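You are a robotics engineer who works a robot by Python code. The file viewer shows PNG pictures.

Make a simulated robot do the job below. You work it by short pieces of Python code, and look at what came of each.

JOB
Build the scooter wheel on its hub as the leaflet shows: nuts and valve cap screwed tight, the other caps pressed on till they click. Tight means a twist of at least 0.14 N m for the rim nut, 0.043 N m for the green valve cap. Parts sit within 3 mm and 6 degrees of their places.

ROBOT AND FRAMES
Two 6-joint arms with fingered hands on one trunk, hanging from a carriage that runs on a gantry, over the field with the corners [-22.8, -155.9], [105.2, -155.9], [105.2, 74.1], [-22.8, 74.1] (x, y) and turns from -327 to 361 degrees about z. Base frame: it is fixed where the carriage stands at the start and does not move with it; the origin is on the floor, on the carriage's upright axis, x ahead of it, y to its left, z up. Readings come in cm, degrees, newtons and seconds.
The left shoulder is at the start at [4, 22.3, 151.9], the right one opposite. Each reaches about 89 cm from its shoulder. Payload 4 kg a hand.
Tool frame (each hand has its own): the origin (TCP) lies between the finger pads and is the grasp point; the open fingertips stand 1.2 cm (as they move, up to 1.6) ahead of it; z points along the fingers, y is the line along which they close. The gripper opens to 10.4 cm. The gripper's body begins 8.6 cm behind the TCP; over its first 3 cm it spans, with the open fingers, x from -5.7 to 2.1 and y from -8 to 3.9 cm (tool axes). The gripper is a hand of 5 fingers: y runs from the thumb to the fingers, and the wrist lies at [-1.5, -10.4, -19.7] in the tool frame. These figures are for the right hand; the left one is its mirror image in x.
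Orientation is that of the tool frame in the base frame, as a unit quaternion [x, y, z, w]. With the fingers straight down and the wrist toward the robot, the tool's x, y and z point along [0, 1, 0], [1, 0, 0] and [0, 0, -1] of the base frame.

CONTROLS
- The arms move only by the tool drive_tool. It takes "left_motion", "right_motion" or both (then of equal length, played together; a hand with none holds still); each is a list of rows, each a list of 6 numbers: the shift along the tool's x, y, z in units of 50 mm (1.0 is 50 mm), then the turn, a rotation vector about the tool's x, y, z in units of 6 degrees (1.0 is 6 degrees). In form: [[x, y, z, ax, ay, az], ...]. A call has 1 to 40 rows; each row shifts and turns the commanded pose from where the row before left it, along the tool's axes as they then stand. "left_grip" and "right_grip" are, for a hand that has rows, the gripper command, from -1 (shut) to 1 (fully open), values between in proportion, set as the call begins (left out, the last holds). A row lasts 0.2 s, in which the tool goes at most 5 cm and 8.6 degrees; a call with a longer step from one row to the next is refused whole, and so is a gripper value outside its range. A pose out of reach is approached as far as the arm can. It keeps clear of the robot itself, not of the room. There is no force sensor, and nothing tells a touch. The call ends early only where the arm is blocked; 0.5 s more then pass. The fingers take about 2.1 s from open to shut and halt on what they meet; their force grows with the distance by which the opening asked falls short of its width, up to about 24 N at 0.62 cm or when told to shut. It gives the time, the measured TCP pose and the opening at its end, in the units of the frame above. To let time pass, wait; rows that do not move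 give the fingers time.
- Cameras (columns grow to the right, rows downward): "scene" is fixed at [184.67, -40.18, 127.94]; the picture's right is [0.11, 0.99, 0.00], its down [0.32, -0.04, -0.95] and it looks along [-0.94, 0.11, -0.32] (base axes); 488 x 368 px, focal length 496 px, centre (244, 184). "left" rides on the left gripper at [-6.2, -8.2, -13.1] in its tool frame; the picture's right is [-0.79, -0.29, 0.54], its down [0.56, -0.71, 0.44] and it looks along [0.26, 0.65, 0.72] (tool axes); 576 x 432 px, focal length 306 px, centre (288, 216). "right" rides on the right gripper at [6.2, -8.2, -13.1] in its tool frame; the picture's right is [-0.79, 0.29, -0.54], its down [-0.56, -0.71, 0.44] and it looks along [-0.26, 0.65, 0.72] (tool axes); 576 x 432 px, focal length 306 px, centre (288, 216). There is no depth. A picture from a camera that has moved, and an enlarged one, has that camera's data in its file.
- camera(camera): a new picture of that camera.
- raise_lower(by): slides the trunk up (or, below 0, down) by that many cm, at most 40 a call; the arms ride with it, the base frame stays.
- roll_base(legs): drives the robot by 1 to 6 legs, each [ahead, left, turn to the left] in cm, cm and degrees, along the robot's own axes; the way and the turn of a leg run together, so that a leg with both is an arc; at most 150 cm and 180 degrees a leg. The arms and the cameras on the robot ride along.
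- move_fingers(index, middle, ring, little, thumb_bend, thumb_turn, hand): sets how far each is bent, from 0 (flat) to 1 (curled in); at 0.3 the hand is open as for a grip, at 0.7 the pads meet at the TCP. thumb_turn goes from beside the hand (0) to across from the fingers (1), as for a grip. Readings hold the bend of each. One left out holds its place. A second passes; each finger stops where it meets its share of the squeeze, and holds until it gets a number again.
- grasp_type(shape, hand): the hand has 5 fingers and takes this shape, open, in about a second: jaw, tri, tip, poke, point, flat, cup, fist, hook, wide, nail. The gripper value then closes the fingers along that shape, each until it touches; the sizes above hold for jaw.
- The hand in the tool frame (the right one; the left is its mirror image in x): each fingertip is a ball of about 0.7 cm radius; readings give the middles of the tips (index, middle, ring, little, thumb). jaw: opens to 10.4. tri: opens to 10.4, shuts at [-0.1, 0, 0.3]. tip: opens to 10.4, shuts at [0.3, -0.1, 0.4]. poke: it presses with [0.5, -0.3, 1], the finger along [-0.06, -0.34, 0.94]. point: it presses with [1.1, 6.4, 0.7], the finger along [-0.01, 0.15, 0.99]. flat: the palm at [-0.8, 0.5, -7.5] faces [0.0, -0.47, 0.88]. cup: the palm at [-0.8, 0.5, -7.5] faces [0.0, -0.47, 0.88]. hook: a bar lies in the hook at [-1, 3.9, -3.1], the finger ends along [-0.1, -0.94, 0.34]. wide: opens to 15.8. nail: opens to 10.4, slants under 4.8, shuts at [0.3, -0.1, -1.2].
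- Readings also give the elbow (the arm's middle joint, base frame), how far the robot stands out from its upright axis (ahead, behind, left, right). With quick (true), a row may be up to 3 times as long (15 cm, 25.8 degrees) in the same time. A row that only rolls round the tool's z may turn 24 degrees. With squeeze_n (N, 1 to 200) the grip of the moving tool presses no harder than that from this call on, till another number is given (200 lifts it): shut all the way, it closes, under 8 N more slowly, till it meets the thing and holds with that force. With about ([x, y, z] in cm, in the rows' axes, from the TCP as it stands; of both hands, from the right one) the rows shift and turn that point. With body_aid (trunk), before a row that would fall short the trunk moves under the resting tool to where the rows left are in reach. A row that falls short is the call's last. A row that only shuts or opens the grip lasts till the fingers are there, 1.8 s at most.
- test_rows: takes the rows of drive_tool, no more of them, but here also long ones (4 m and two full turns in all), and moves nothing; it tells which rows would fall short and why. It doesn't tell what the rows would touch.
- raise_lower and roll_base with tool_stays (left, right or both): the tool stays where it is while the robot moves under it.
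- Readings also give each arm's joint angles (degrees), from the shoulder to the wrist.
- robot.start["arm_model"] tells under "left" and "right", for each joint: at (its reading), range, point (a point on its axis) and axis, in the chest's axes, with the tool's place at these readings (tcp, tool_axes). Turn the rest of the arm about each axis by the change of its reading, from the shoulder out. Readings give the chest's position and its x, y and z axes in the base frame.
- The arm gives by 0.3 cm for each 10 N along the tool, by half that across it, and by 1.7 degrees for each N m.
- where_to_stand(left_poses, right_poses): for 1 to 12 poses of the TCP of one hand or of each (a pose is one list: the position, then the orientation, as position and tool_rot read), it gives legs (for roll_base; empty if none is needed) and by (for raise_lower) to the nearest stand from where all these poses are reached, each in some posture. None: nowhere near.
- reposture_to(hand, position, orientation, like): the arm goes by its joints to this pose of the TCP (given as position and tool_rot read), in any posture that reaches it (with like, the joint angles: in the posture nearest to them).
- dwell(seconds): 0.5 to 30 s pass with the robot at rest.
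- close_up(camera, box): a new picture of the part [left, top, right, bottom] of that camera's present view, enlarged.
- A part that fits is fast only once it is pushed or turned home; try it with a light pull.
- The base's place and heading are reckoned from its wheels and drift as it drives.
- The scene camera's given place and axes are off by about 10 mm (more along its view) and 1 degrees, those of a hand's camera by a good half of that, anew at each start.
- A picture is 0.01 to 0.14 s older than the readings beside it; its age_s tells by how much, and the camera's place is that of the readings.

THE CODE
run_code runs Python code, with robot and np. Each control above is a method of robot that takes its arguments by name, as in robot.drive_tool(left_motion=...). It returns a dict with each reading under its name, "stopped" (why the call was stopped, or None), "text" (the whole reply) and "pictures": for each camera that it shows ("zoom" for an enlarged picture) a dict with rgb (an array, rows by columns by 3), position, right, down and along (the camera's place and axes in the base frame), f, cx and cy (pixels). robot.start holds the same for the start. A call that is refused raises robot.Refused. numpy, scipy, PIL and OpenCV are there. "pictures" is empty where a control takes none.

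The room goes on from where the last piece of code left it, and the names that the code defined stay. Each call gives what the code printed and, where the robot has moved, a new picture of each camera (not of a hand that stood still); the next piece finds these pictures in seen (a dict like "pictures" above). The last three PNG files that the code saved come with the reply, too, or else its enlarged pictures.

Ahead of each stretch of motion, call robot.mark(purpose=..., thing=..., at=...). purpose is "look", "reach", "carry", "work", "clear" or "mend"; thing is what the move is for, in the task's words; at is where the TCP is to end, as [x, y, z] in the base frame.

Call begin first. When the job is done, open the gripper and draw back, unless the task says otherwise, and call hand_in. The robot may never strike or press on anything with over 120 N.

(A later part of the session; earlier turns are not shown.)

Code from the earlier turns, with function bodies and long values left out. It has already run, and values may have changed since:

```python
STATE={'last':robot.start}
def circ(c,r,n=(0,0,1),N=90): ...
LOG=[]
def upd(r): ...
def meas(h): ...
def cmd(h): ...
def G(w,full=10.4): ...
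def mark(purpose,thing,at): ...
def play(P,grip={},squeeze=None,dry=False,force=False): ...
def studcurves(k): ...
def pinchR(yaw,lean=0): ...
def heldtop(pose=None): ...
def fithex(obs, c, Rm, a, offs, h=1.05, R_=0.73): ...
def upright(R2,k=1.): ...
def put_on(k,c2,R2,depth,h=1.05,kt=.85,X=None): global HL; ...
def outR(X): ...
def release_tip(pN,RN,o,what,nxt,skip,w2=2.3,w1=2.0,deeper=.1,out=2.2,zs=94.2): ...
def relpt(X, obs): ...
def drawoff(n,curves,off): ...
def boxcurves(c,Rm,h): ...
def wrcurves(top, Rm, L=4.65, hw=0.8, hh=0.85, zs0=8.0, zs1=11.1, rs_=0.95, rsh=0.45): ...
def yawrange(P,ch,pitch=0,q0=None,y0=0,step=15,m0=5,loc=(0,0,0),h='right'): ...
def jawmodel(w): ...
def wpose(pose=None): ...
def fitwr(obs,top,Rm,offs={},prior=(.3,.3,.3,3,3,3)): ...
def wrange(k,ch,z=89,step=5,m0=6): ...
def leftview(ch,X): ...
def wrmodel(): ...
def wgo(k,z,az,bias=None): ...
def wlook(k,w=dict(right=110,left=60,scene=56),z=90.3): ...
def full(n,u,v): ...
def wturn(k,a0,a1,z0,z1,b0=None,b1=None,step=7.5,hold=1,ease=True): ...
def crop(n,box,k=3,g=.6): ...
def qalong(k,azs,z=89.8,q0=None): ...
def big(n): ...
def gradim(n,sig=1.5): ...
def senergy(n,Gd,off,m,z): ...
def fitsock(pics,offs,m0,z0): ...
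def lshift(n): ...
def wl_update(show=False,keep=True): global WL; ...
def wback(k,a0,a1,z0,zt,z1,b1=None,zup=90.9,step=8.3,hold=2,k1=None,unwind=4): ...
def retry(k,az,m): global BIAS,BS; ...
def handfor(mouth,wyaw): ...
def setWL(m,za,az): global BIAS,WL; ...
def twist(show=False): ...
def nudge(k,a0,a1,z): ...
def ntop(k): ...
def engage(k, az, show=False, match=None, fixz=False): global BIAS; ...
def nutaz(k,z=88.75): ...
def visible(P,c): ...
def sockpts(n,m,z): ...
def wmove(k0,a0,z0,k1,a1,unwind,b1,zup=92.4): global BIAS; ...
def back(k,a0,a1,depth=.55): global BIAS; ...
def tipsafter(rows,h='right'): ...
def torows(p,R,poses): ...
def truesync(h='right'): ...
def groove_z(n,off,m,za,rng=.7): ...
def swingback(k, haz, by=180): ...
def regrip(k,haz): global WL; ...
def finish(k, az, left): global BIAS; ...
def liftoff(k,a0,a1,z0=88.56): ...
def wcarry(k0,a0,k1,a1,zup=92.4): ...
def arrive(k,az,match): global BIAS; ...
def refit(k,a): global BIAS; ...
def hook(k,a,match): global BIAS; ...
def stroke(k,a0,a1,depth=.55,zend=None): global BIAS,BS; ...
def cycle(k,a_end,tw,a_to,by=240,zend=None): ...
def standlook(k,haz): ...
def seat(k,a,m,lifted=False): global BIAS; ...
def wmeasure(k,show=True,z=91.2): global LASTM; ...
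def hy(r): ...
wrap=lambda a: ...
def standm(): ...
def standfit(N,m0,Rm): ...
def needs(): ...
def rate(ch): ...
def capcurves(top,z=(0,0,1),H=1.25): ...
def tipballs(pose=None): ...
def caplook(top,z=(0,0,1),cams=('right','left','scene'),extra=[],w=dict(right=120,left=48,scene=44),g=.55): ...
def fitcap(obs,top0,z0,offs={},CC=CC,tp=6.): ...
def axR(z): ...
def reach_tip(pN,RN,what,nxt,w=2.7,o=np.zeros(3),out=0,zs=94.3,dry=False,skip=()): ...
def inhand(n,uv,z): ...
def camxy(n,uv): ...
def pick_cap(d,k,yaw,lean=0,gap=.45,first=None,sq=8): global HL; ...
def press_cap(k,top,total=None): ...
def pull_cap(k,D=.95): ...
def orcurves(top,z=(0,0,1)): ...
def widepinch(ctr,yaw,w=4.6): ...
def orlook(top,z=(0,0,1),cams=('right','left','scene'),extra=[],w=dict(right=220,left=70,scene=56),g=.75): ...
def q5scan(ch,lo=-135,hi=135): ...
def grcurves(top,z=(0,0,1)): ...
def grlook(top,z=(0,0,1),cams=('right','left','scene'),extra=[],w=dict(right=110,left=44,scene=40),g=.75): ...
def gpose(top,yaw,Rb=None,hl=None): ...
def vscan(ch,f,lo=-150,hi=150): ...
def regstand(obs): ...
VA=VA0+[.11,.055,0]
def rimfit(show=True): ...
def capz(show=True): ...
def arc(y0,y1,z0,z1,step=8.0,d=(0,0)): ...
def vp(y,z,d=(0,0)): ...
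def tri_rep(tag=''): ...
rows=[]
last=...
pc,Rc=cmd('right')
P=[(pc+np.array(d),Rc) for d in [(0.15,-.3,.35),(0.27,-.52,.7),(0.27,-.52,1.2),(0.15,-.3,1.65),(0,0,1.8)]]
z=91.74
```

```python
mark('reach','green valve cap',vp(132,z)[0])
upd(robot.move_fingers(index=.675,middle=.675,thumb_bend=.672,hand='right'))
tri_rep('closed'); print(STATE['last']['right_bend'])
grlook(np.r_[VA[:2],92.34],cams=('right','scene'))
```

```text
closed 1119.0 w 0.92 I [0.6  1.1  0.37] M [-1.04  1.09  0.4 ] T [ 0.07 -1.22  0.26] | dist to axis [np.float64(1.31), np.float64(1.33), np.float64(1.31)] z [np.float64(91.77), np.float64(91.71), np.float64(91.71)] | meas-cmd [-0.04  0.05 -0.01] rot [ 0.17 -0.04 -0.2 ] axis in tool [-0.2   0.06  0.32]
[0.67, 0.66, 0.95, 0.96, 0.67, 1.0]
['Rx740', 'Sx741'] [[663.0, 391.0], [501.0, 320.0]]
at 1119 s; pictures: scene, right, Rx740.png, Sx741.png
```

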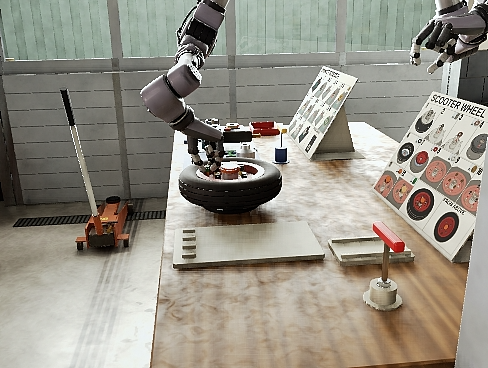

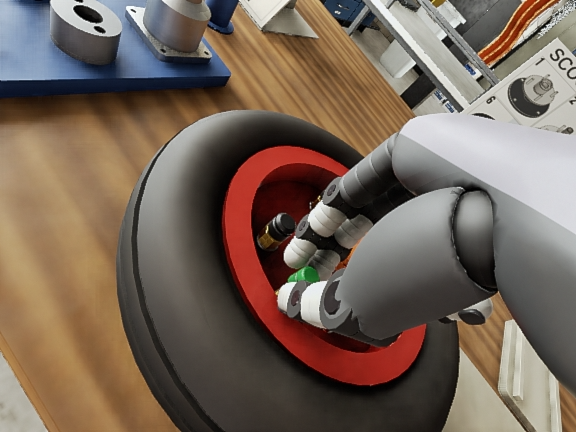

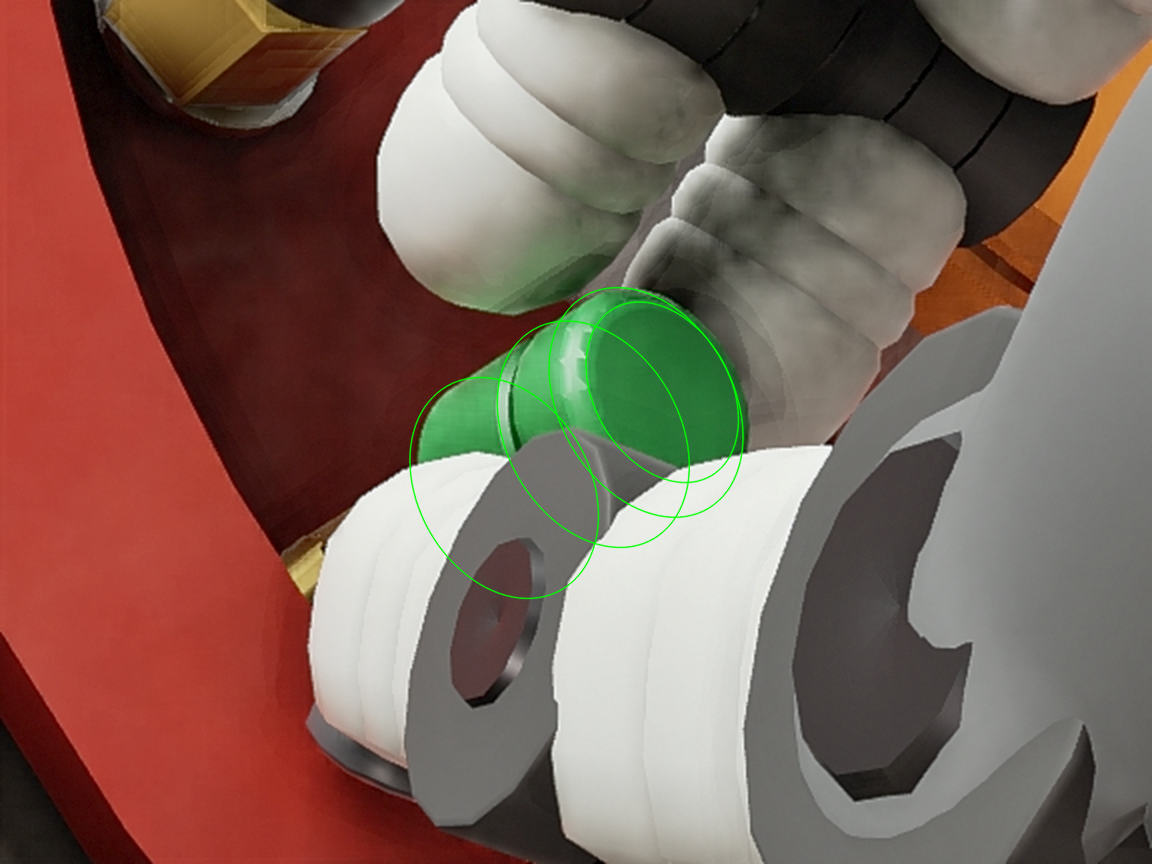

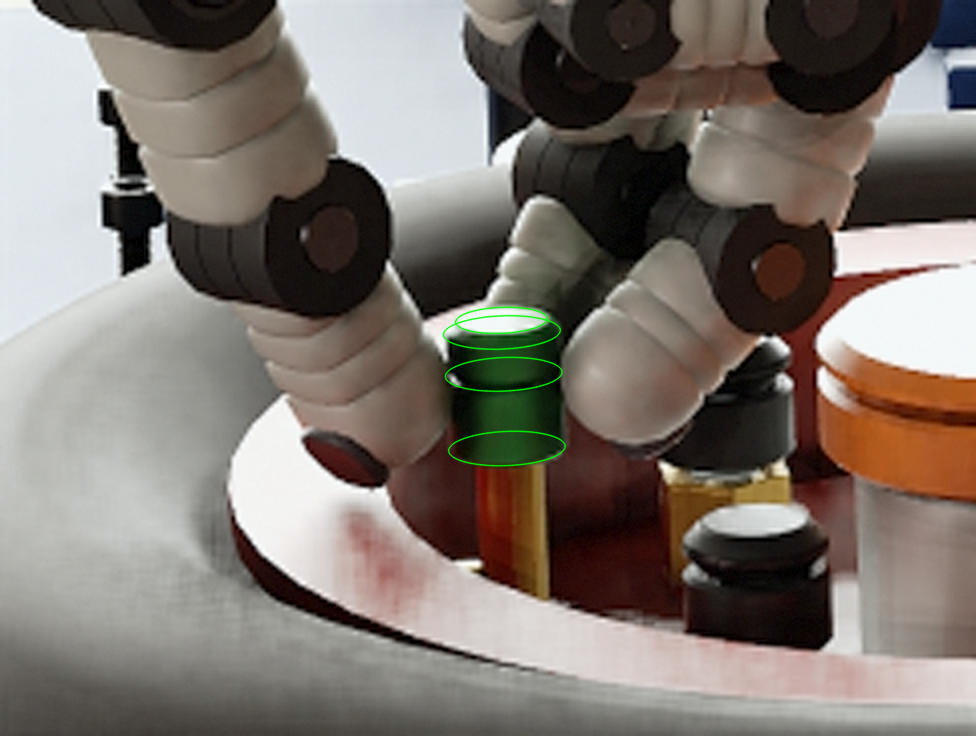

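```python
upd(robot.move_fingers(index=.695,middle=.695,thumb_bend=.688,hand='right'))
tri_rep('closed'); print(STATE['last']['right_bend'])
grlook(np.r_[VA[:2],92.34],cams=('right','scene'))
```

```text
closed 1120.1 w 0.52 I [0.59 0.77 0.36] M [-0.98  0.89  0.33] T [ 0.2  -1.13  0.27] | dist to axis [np.float64(1.13), np.float64(1.21), np.float64(1.17)] z [np.float64(91.81), np.float64(91.82), np.float64(91.76)] | meas-cmd [-0.08  0.13  0.04] rot [ 0.28 -0.01 -0.2 ] axis in tool [-0.2  -0.03  0.3 ]
[0.69, 0.7, 0.95, 0.96, 0.67, 1.0]
['Rx742', 'Sx743'] [[673.0, 378.0], [501.0, 320.0]]
at 1120 s; pictures: scene, right, Rx742.png, Sx743.png
```

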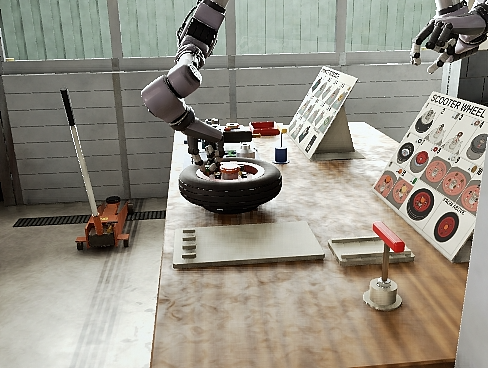

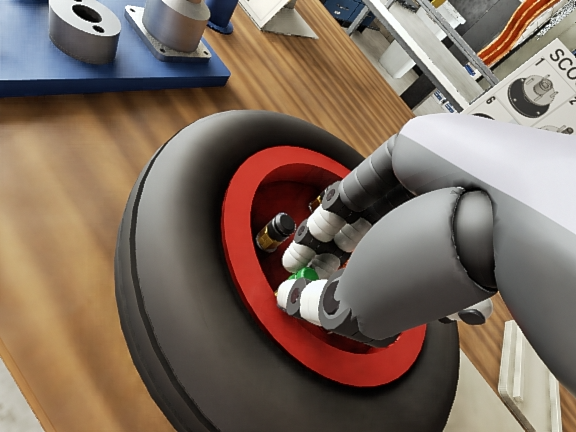

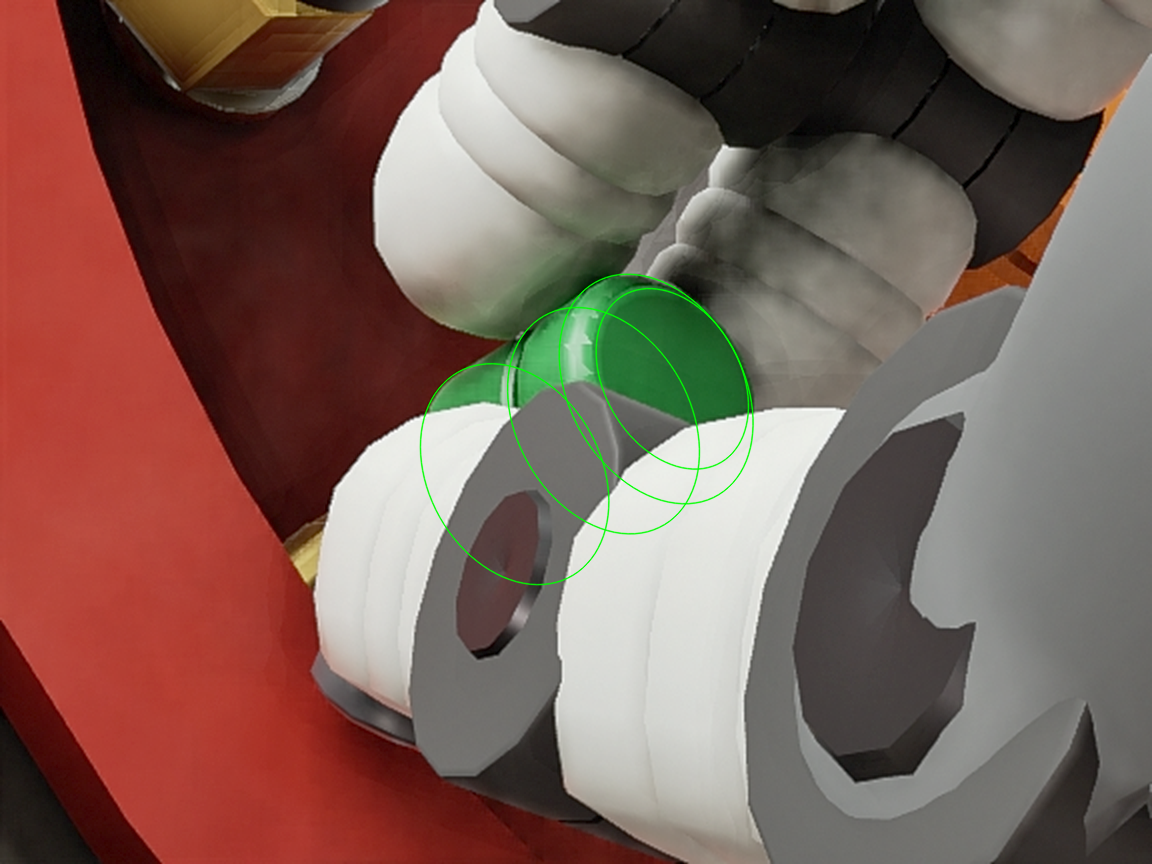

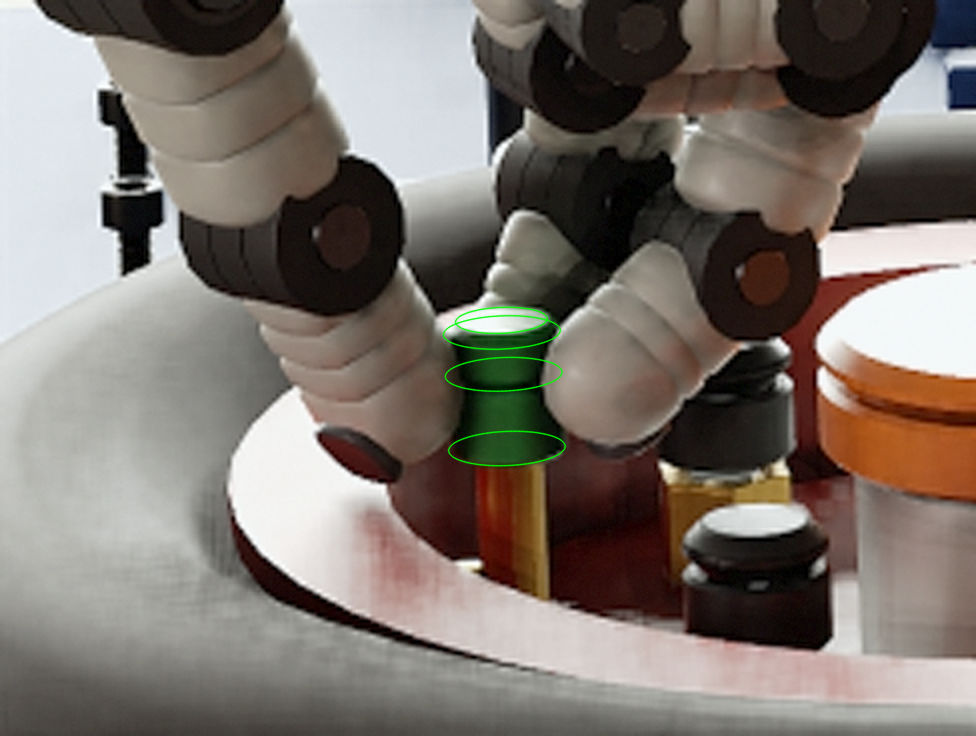

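```python
PG3=np.array([-.19,.05,.33])
mark('work','green valve cap',vp(-126,91.64)[0])
A=arc(132,-126,91.72,91.62)
play({'right':A[:12]}); tri_rep('1/3')
play({'right':A[12:]}); tri_rep('end')
t=capz()
grlook(np.r_[VA[:2],t],cams=('right','left'))
```

```text
1/3 1123.0 w 0.56 I [0.62 0.9  0.37] M [-0.99  0.74  0.29] T [ 0.2  -1.13  0.27] | dist to axis [np.float64(1.2), np.float64(1.11), np.float64(1.18)] z [np.float64(91.72), np.float64(91.76), np.float64(91.67)] | meas-cmd [ 0.06  0.01 -0.  ] rot [ 0.15 -0.25 -0.02] axis in tool [-0.17 -0.    0.3 ]
end 1128.0 w 0.59 I [0.62 0.9  0.37] M [-0.96  0.73  0.38] T [ 0.15 -1.17  0.31] | dist to axis [np.float64(1.2), np.float64(1.04), np.float64(1.25)] z [np.float64(91.7), np.float64(91.65), np.float64(91.61)] | meas-cmd [-0.01 -0.03  0.04] rot [-0.08  0.   -0.01] axis in tool [-0.2   0.02  0.34]
Sx744 edge row 461.9 cap bottom 90.736 top 92.116
['Rx745', 'Lx746'] [[673.0, 397.0], [464.0, 436.0]]
at 1129 s; pictures: scene, right, Sx744.png, Rx745.png, Lx746.png
```

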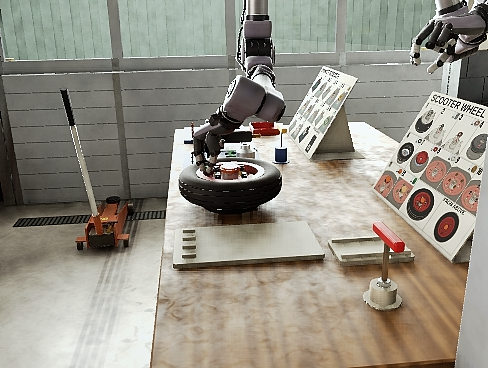

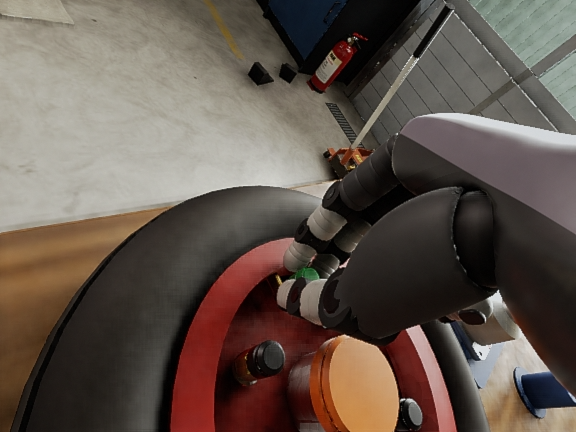

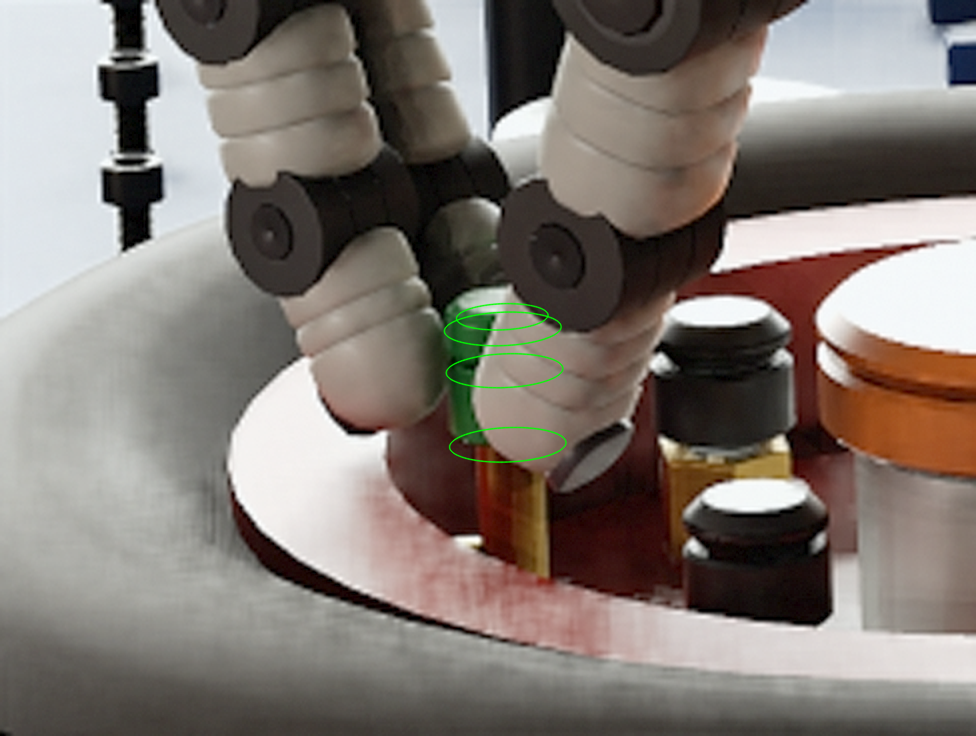

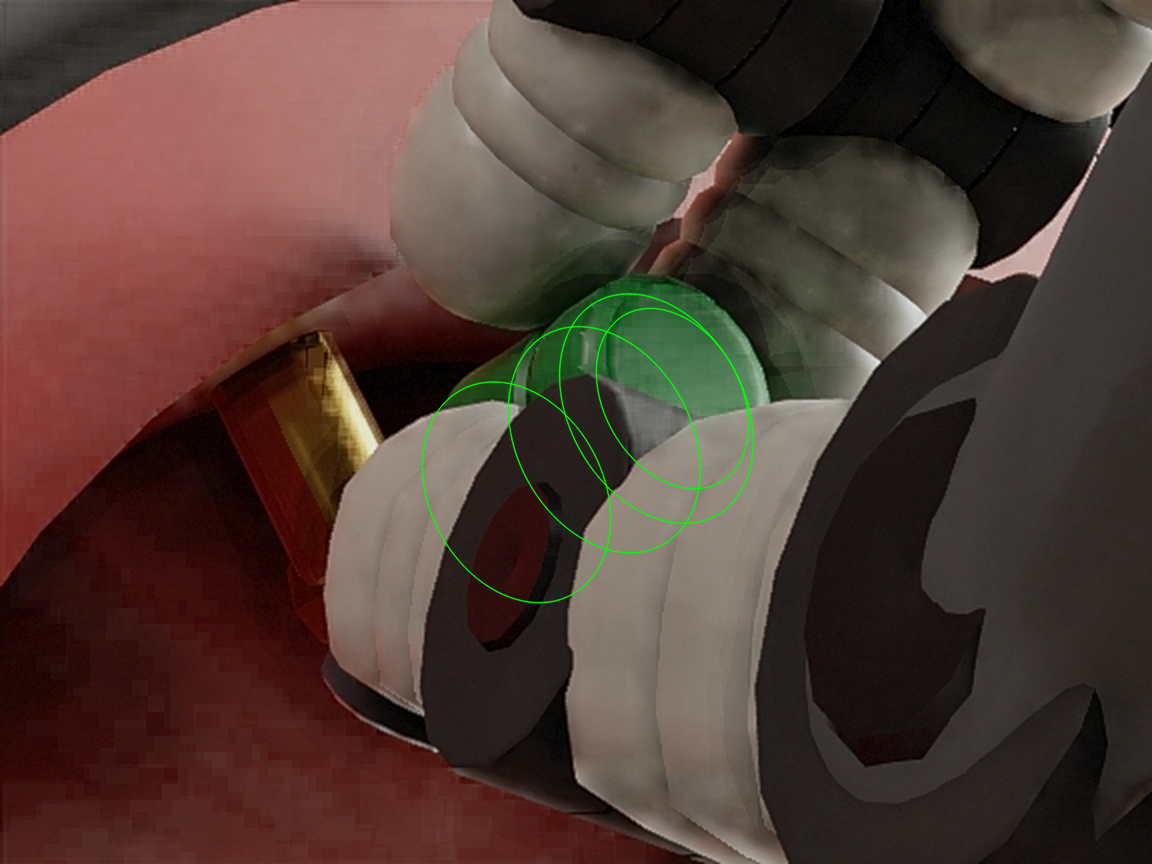

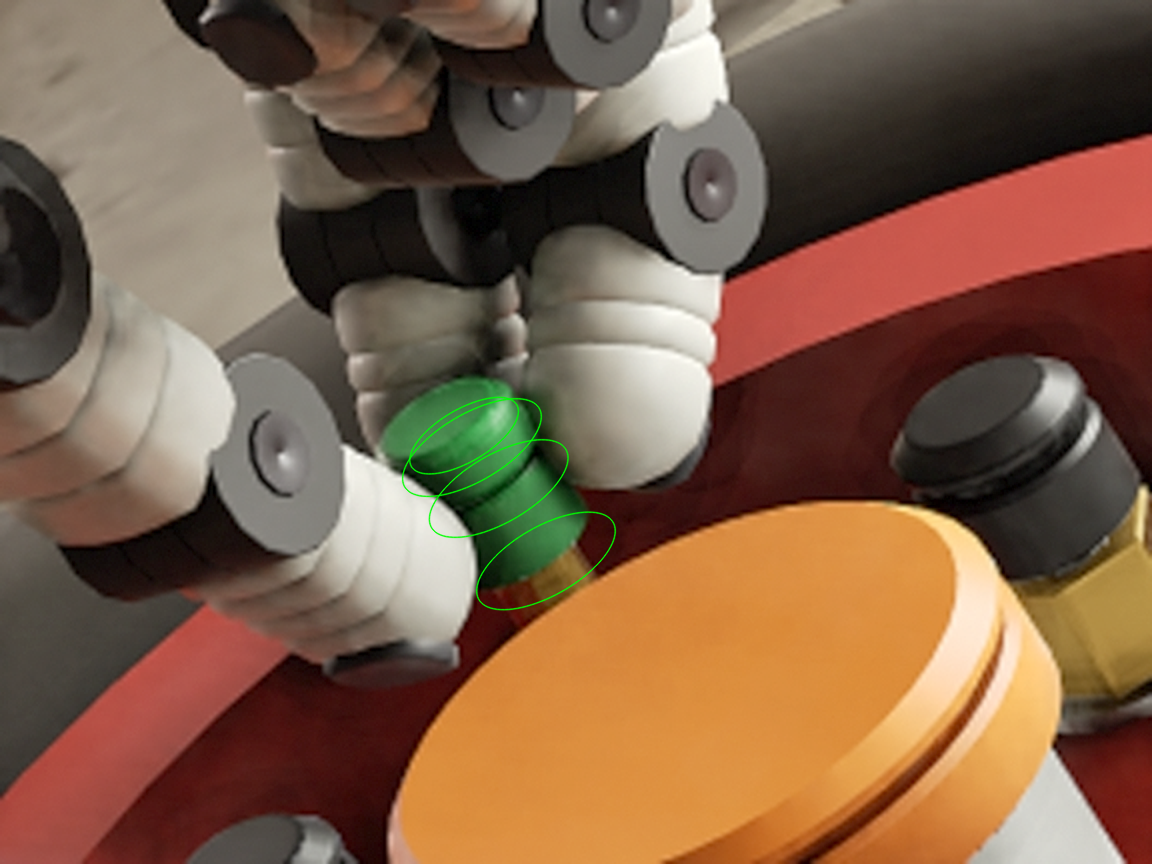

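```python
ZC=[92.34]
def windback(z0,z1):
    upd(robot.move_fingers(index=.64,middle=.64,thumb_bend=.645,hand='right'))
    play({'right':arc(-126,132,z0,z1,step=8.3)})
    tri_rep('back'); t=capz(False); ZC.append(t); return t
def stroke(z0,z1,b=(.695,.695,.688)):
    upd(robot.move_fingers(index=b[0],middle=b[1],thumb_bend=b[2],hand='right'))
    tri_rep('closed')
    r=STATE['last']; T=r['right_fingertips']
    if T[0][1]<.45 or T[1][1]<.45 or np.linalg.norm(meas('right')[0]-cmd('right')[0])>.3: raise RuntimeError('bad grip')
    play({'right':arc(132,-126,z0,z1,step=8.3)}); tri_rep('end')
mark('work','green valve cap',vp(-126,91.64)[0])
t=windback(91.66,91.74)
grlook(np.r_[VA[:2],t],cams=('scene',))
stroke(91.70,91.62)
grlook(np.r_[VA[:2],t-.05],cams=('right','left'))
```

```text
back 1137.2 w 1.66 I [0.74 1.51 0.41] M [-0.99  1.56  0.42] T [ 0.05 -1.63  0.29] | dist to axis [np.float64(1.7), np.float64(1.66), np.float64(1.75)] z [np.float64(91.77), np.float64(91.73), np.float64(91.65)] | meas-cmd [ 0.   -0.05 -0.02] rot [ 0.28 -0.01 -0.2 ] axis in tool [-0.21  0.1   0.34]
Sx747 edge row 444.3 cap bottom 90.926 top 92.306
['Sx748'] [[502.0, 323.0]]
closed 1138.5 w 0.13 I [0.61 0.85 0.45] M [-0.97  0.41  0.16] T [ 0.29 -0.86  0.32] | dist to axis [np.float64(0.83), np.float64(1.02), np.float64(1.15)] z [np.float64(91.78), np.float64(92.02), np.float64(91.79)] | meas-cmd [ 0.29 -0.08  0.09] rot [ 0.19 -0.15 -0.23] axis in tool [0.03 0.26 0.32]
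Traceback (most recent call last):
  File "code445", line 15, in <module>
    stroke(91.70,91.62)
    ~~~~~~^^^^^^^^^^^^^
  File "code445", line 10, in stroke
    if T[0][1]<.45 or T[1][1]<.45 or np.linalg.norm(meas('right')[0]-cmd('right')[0])>.3: raise RuntimeError('bad grip')
                                                                                          ^^^^^^^^^^^^^^^^^^^^^^^^^^^^^^
RuntimeError: bad grip
at 1139 s; pictures: scene, right, Sx748.png
```

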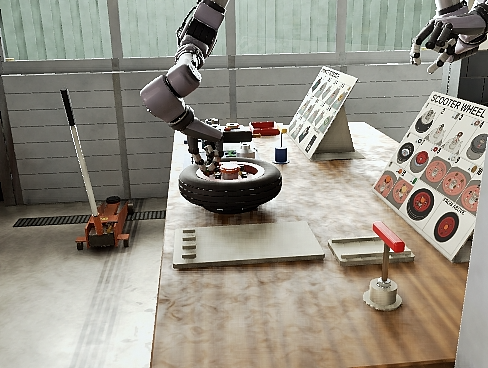

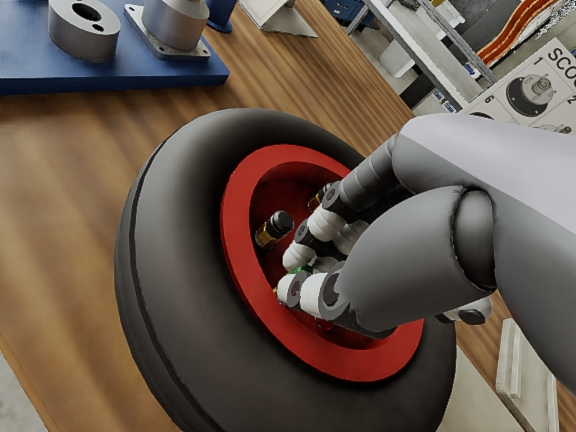

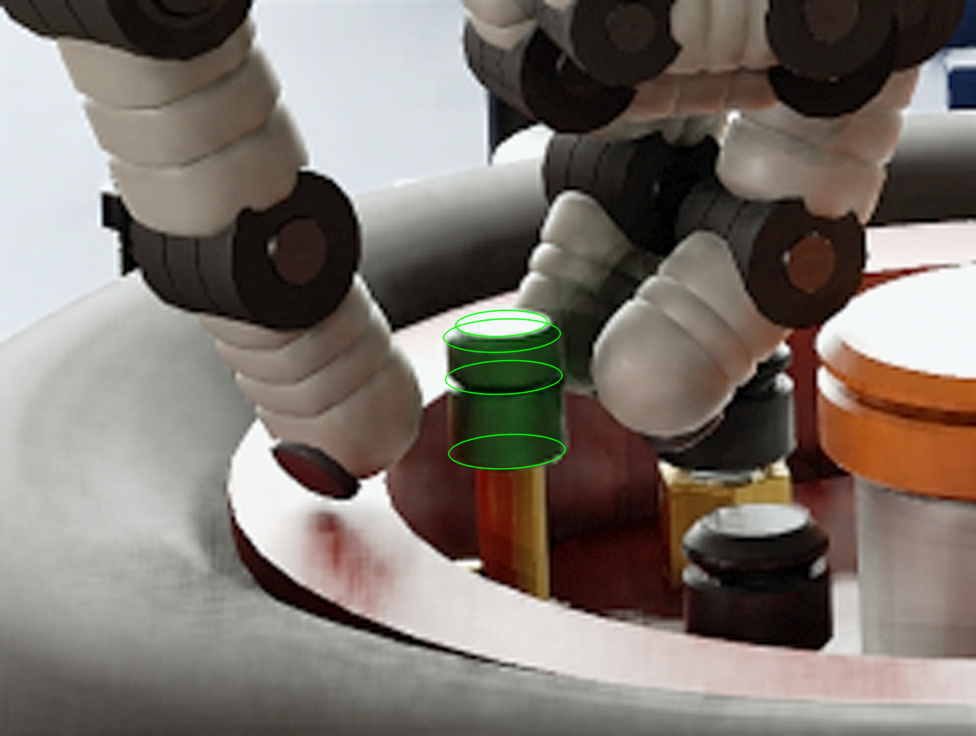

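```python
print(STATE['last']['right_bend'],STATE['last']['right_fingertips'])
p,R_=meas('right'); T=np.array(STATE['last']['right_fingertips']); B=[p+R_@T[i] for i in(0,1,4)]
print(np.round(B,2))
ex=[circ(b,.08,(0,0,1)) for b in B]
grlook(np.r_[VA[:2],92.3],cams=('right','left','scene'),extra=ex,w=dict(right=96,left=40,scene=30),g=.6)
```

```text
[0.7, 0.71, 0.95, 0.96, 0.69, 1.0] [[0.61, 0.85, 0.45], [-0.97, 0.41, 0.16], [-2.56, -0.68, -5.49], [-4.13, -1.02, -6.23], [0.29, -0.86, 0.32]]
[[ 64.97 -36.68  91.78]
 [ 66.6  -36.38  92.02]
 [ 66.03 -38.07  91.79]]
['Rx749', 'Lx750', 'Sx751'] [[705.0, 403.0], [447.0, 429.0], [506.0, 294.0]]
at 1139 s; pictures: Rx749.png, Lx750.png, Sx751.png
```

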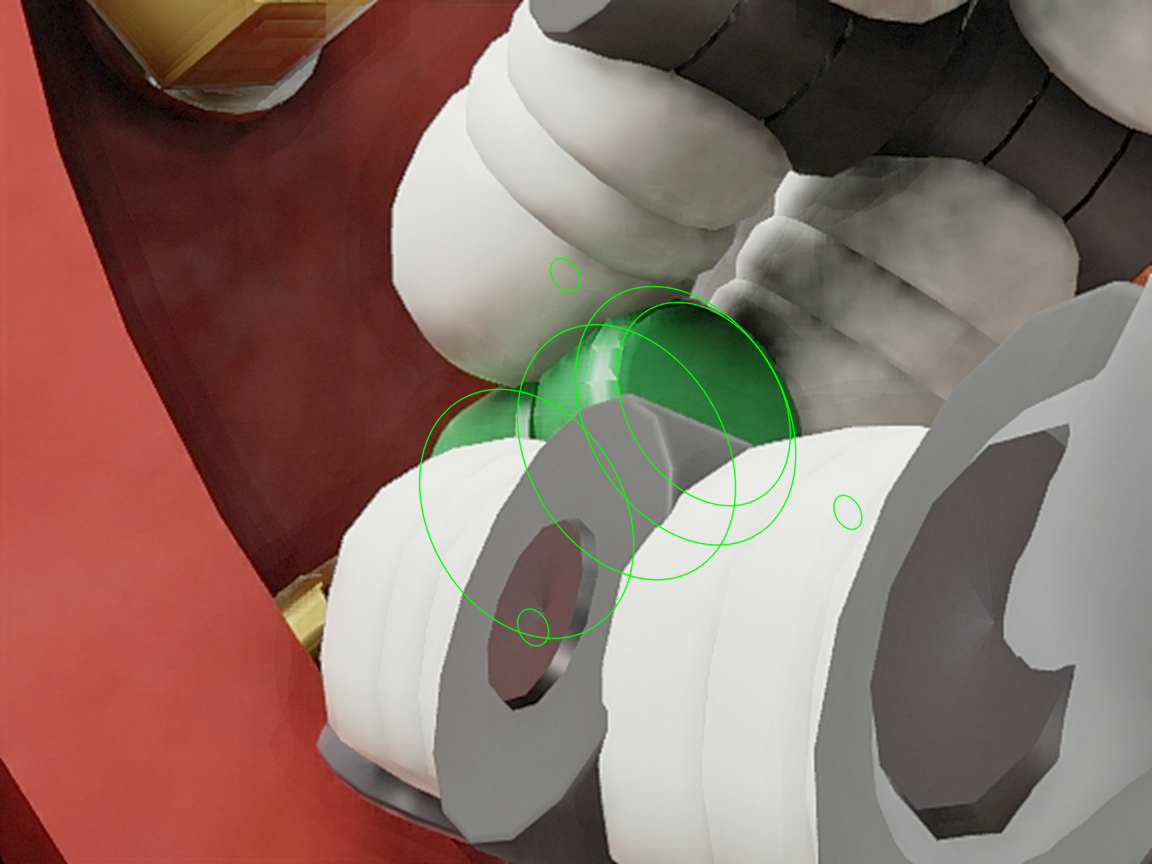

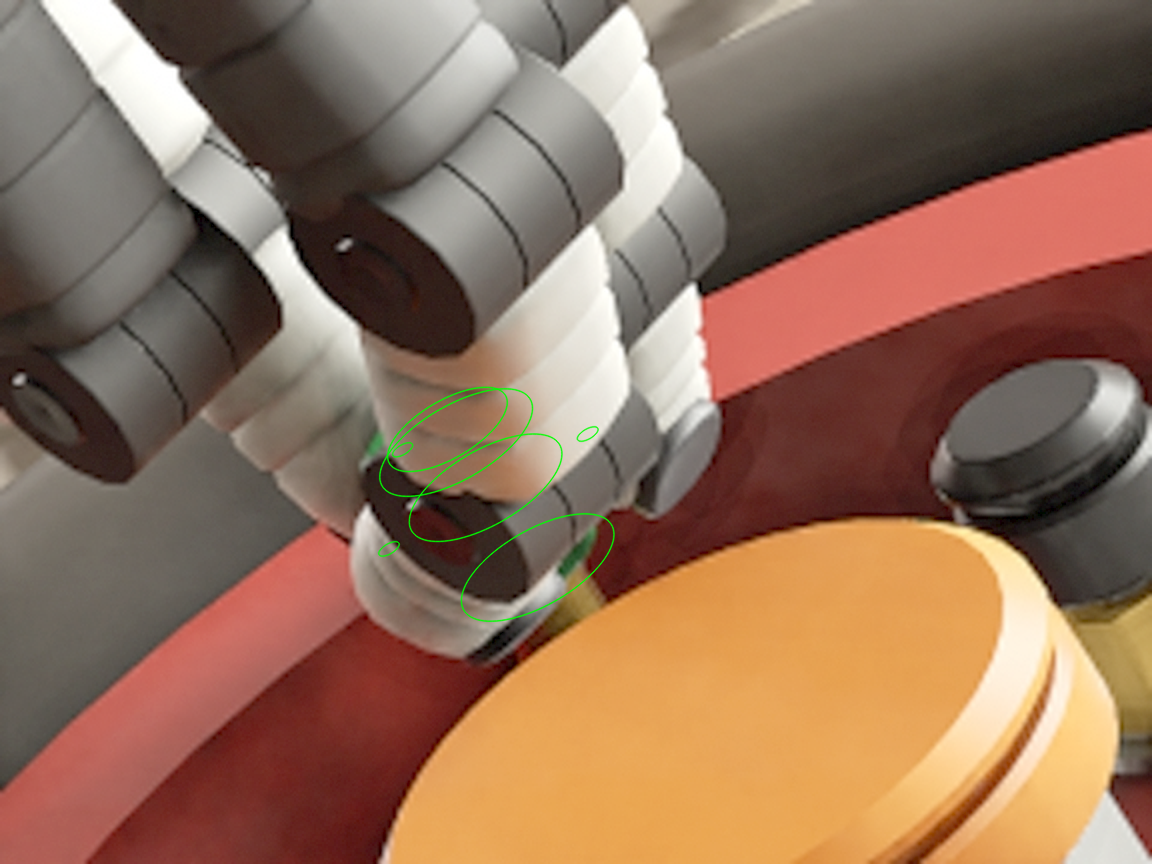

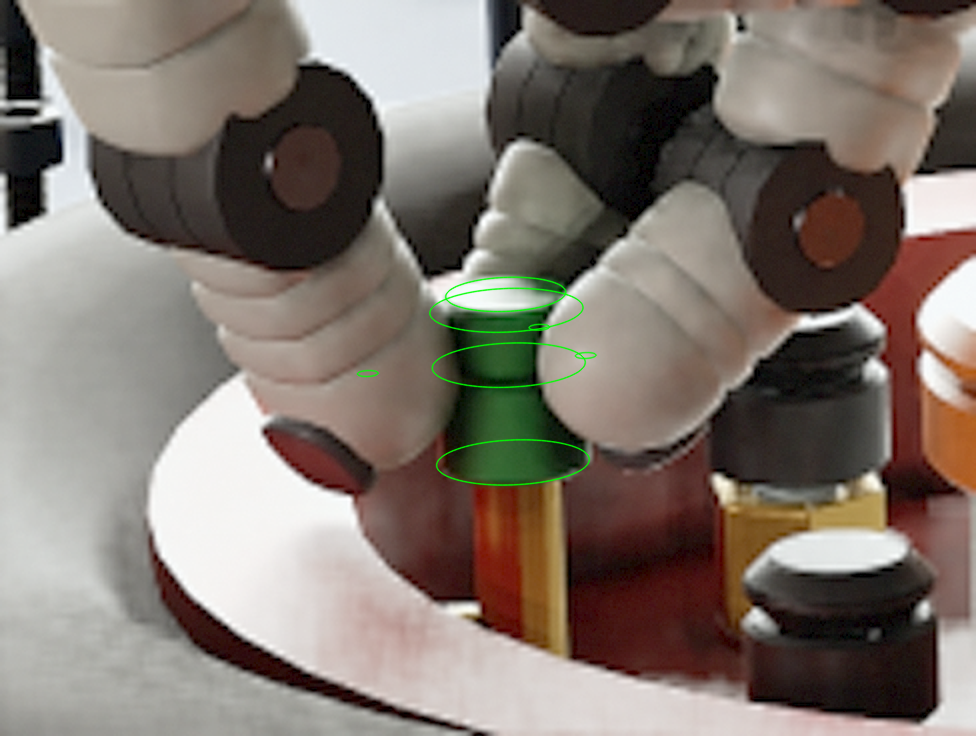

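```python
def fresh():
    r=robot.camera(camera='scene')
    if 'right_fingertips' in r: upd(r)
    else: print('no readings',list(r))
    return r
r=fresh(); tri_rep('fresh'); print(r.get('right_bend'))
```

```text
no readings ['stopped', 'text', 'taken', 'pictures']
fresh 1138.5 w 0.13 I [0.61 0.85 0.45] M [-0.97  0.41  0.16] T [ 0.29 -0.86  0.32] | dist to axis [np.float64(0.83), np.float64(1.02), np.float64(1.15)] z [np.float64(91.78), np.float64(92.02), np.float64(91.79)] | meas-cmd [ 0.29 -0.08  0.09] rot [ 0.19 -0.15 -0.23] axis in tool [0.03 0.26 0.32]
None
at 1139 s; pictures: none, as the robot has not moved
```

```python
upd(robot.dwell(seconds=.5)); tri_rep('rest'); print(STATE['last']['right_bend'])
```

```text
rest 1139.2 w 0.53 I [0.59 0.93 0.38] M [-1.    1.12  0.52] T [ 0.26 -1.13  0.27] | dist to axis [np.float64(1.07), np.float64(1.34), np.float64(1.31)] z [np.float64(91.82), np.float64(91.67), np.float64(91.78)] | meas-cmd [ 0.1  -0.03  0.05] rot [ 0.23  0.21 -0.2 ] axis in tool [-0.12  0.12  0.38]
[0.68, 0.67, 0.95, 0.96, 0.67, 1.0]
at 1139 s; pictures: scene
```

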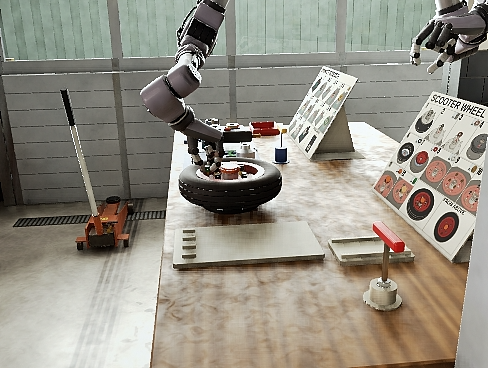

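```python
mark('work','green valve cap',vp(-126,91.64)[0])
A=arc(132,-126,91.70,91.62,step=8.3)
play({'right':A}); tri_rep('end')
grlook(np.r_[VA[:2],92.26],cams=('right','left'))
```

```text
end 1146.5 w 0.6 I [0.57 0.92 0.41] M [-1.06  0.69  0.43] T [ 0.28 -1.17  0.21] | dist to axis [np.float64(1.12), np.float64(1.09), np.float64(1.32)] z [np.float64(91.7), np.float64(91.63), np.float64(91.75)] | meas-cmd [-0.    0.03  0.08] rot [-0.09 -0.   -0.27] axis in tool [-0.16  0.07  0.34]
['Rx752', 'Lx753'] [[654.0, 395.0], [455.0, 422.0]]
at 1146 s; pictures: scene, right, Rx752.png, Lx753.png
```

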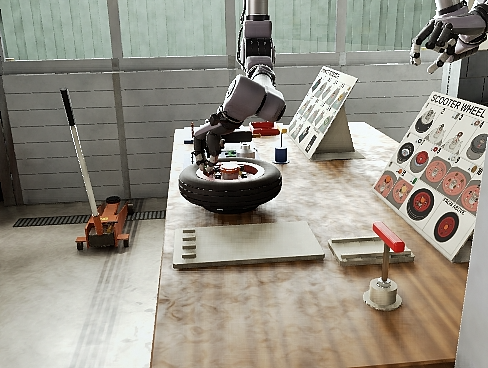

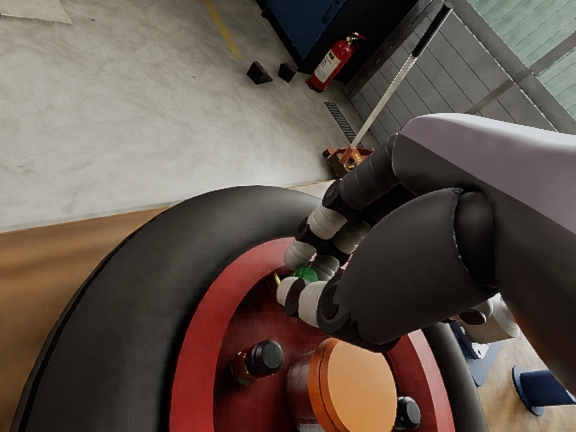

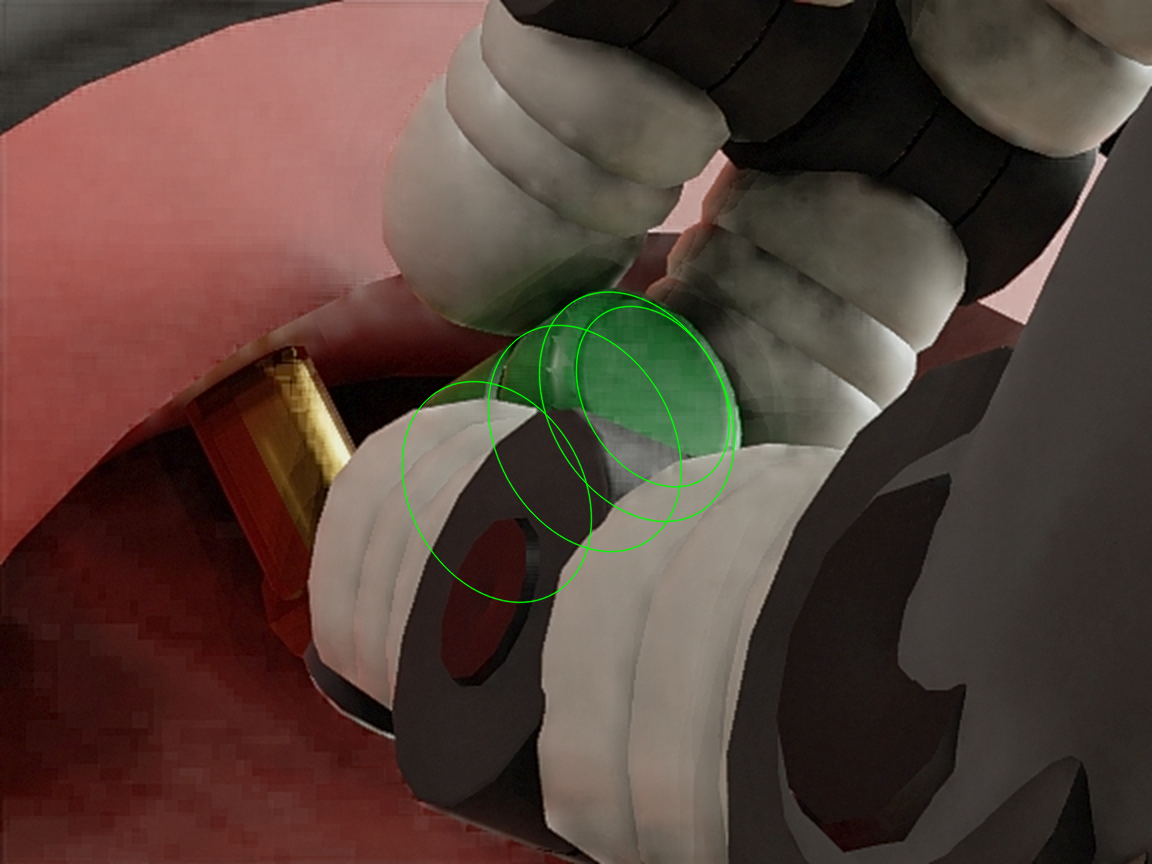

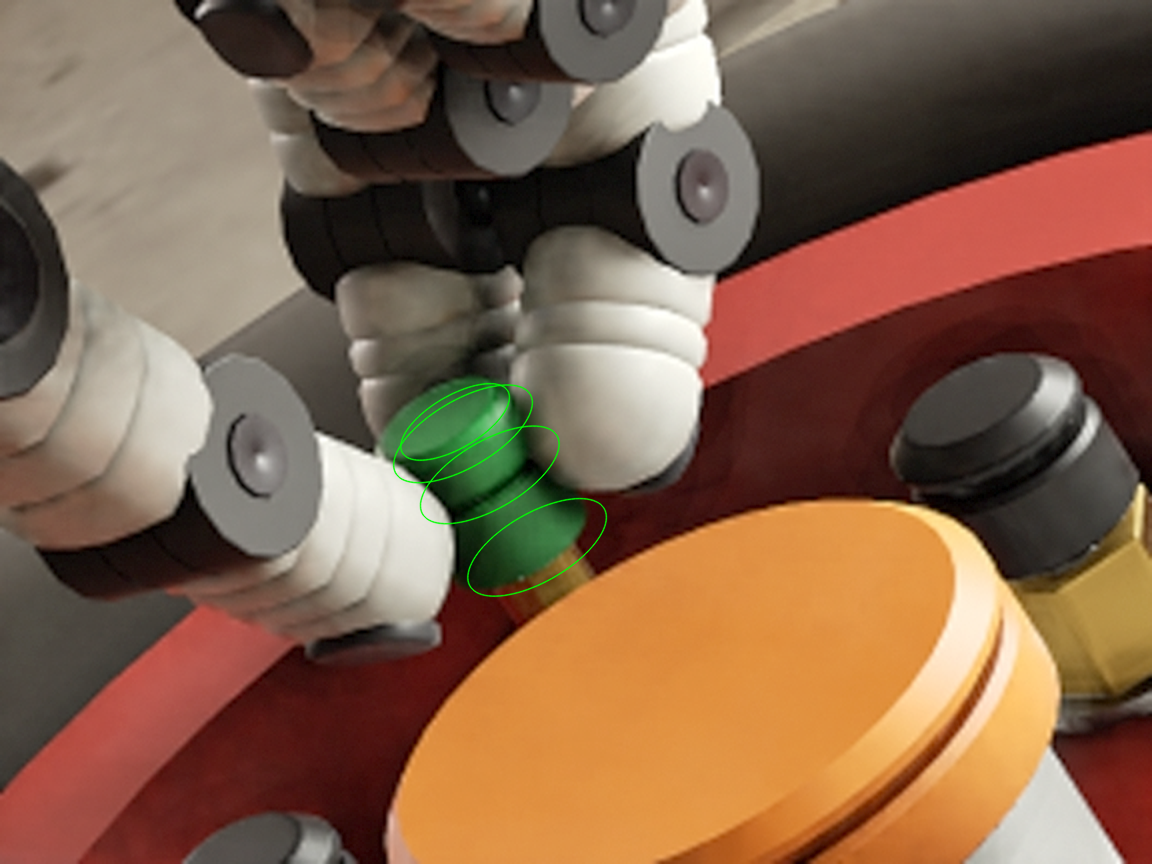

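```python
mark('work','green valve cap',vp(132,91.72)[0])
t=windback(91.66,91.74)
grlook(np.r_[VA[:2],t],cams=('scene','right'))
```

```text
back 1154.9 w 1.57 I [0.76 1.52 0.39] M [-0.91  1.46  0.36] T [ 0.13 -1.64  0.31] | dist to axis [np.float64(1.83), np.float64(1.72), np.float64(1.58)] z [np.float64(91.78), np.float64(91.78), np.float64(91.63)] | meas-cmd [-0.01  0.14 -0.02] rot [ 0.2  -0.15 -0.1 ] axis in tool [-0.13 -0.07  0.32]
Sx754 edge row 446.8 cap bottom 90.899 top 92.279
['Sx755', 'Rx756'] [[502.0, 326.0], [675.0, 379.0]]
at 1155 s; pictures: scene, right, Sx755.png, Rx756.png
```

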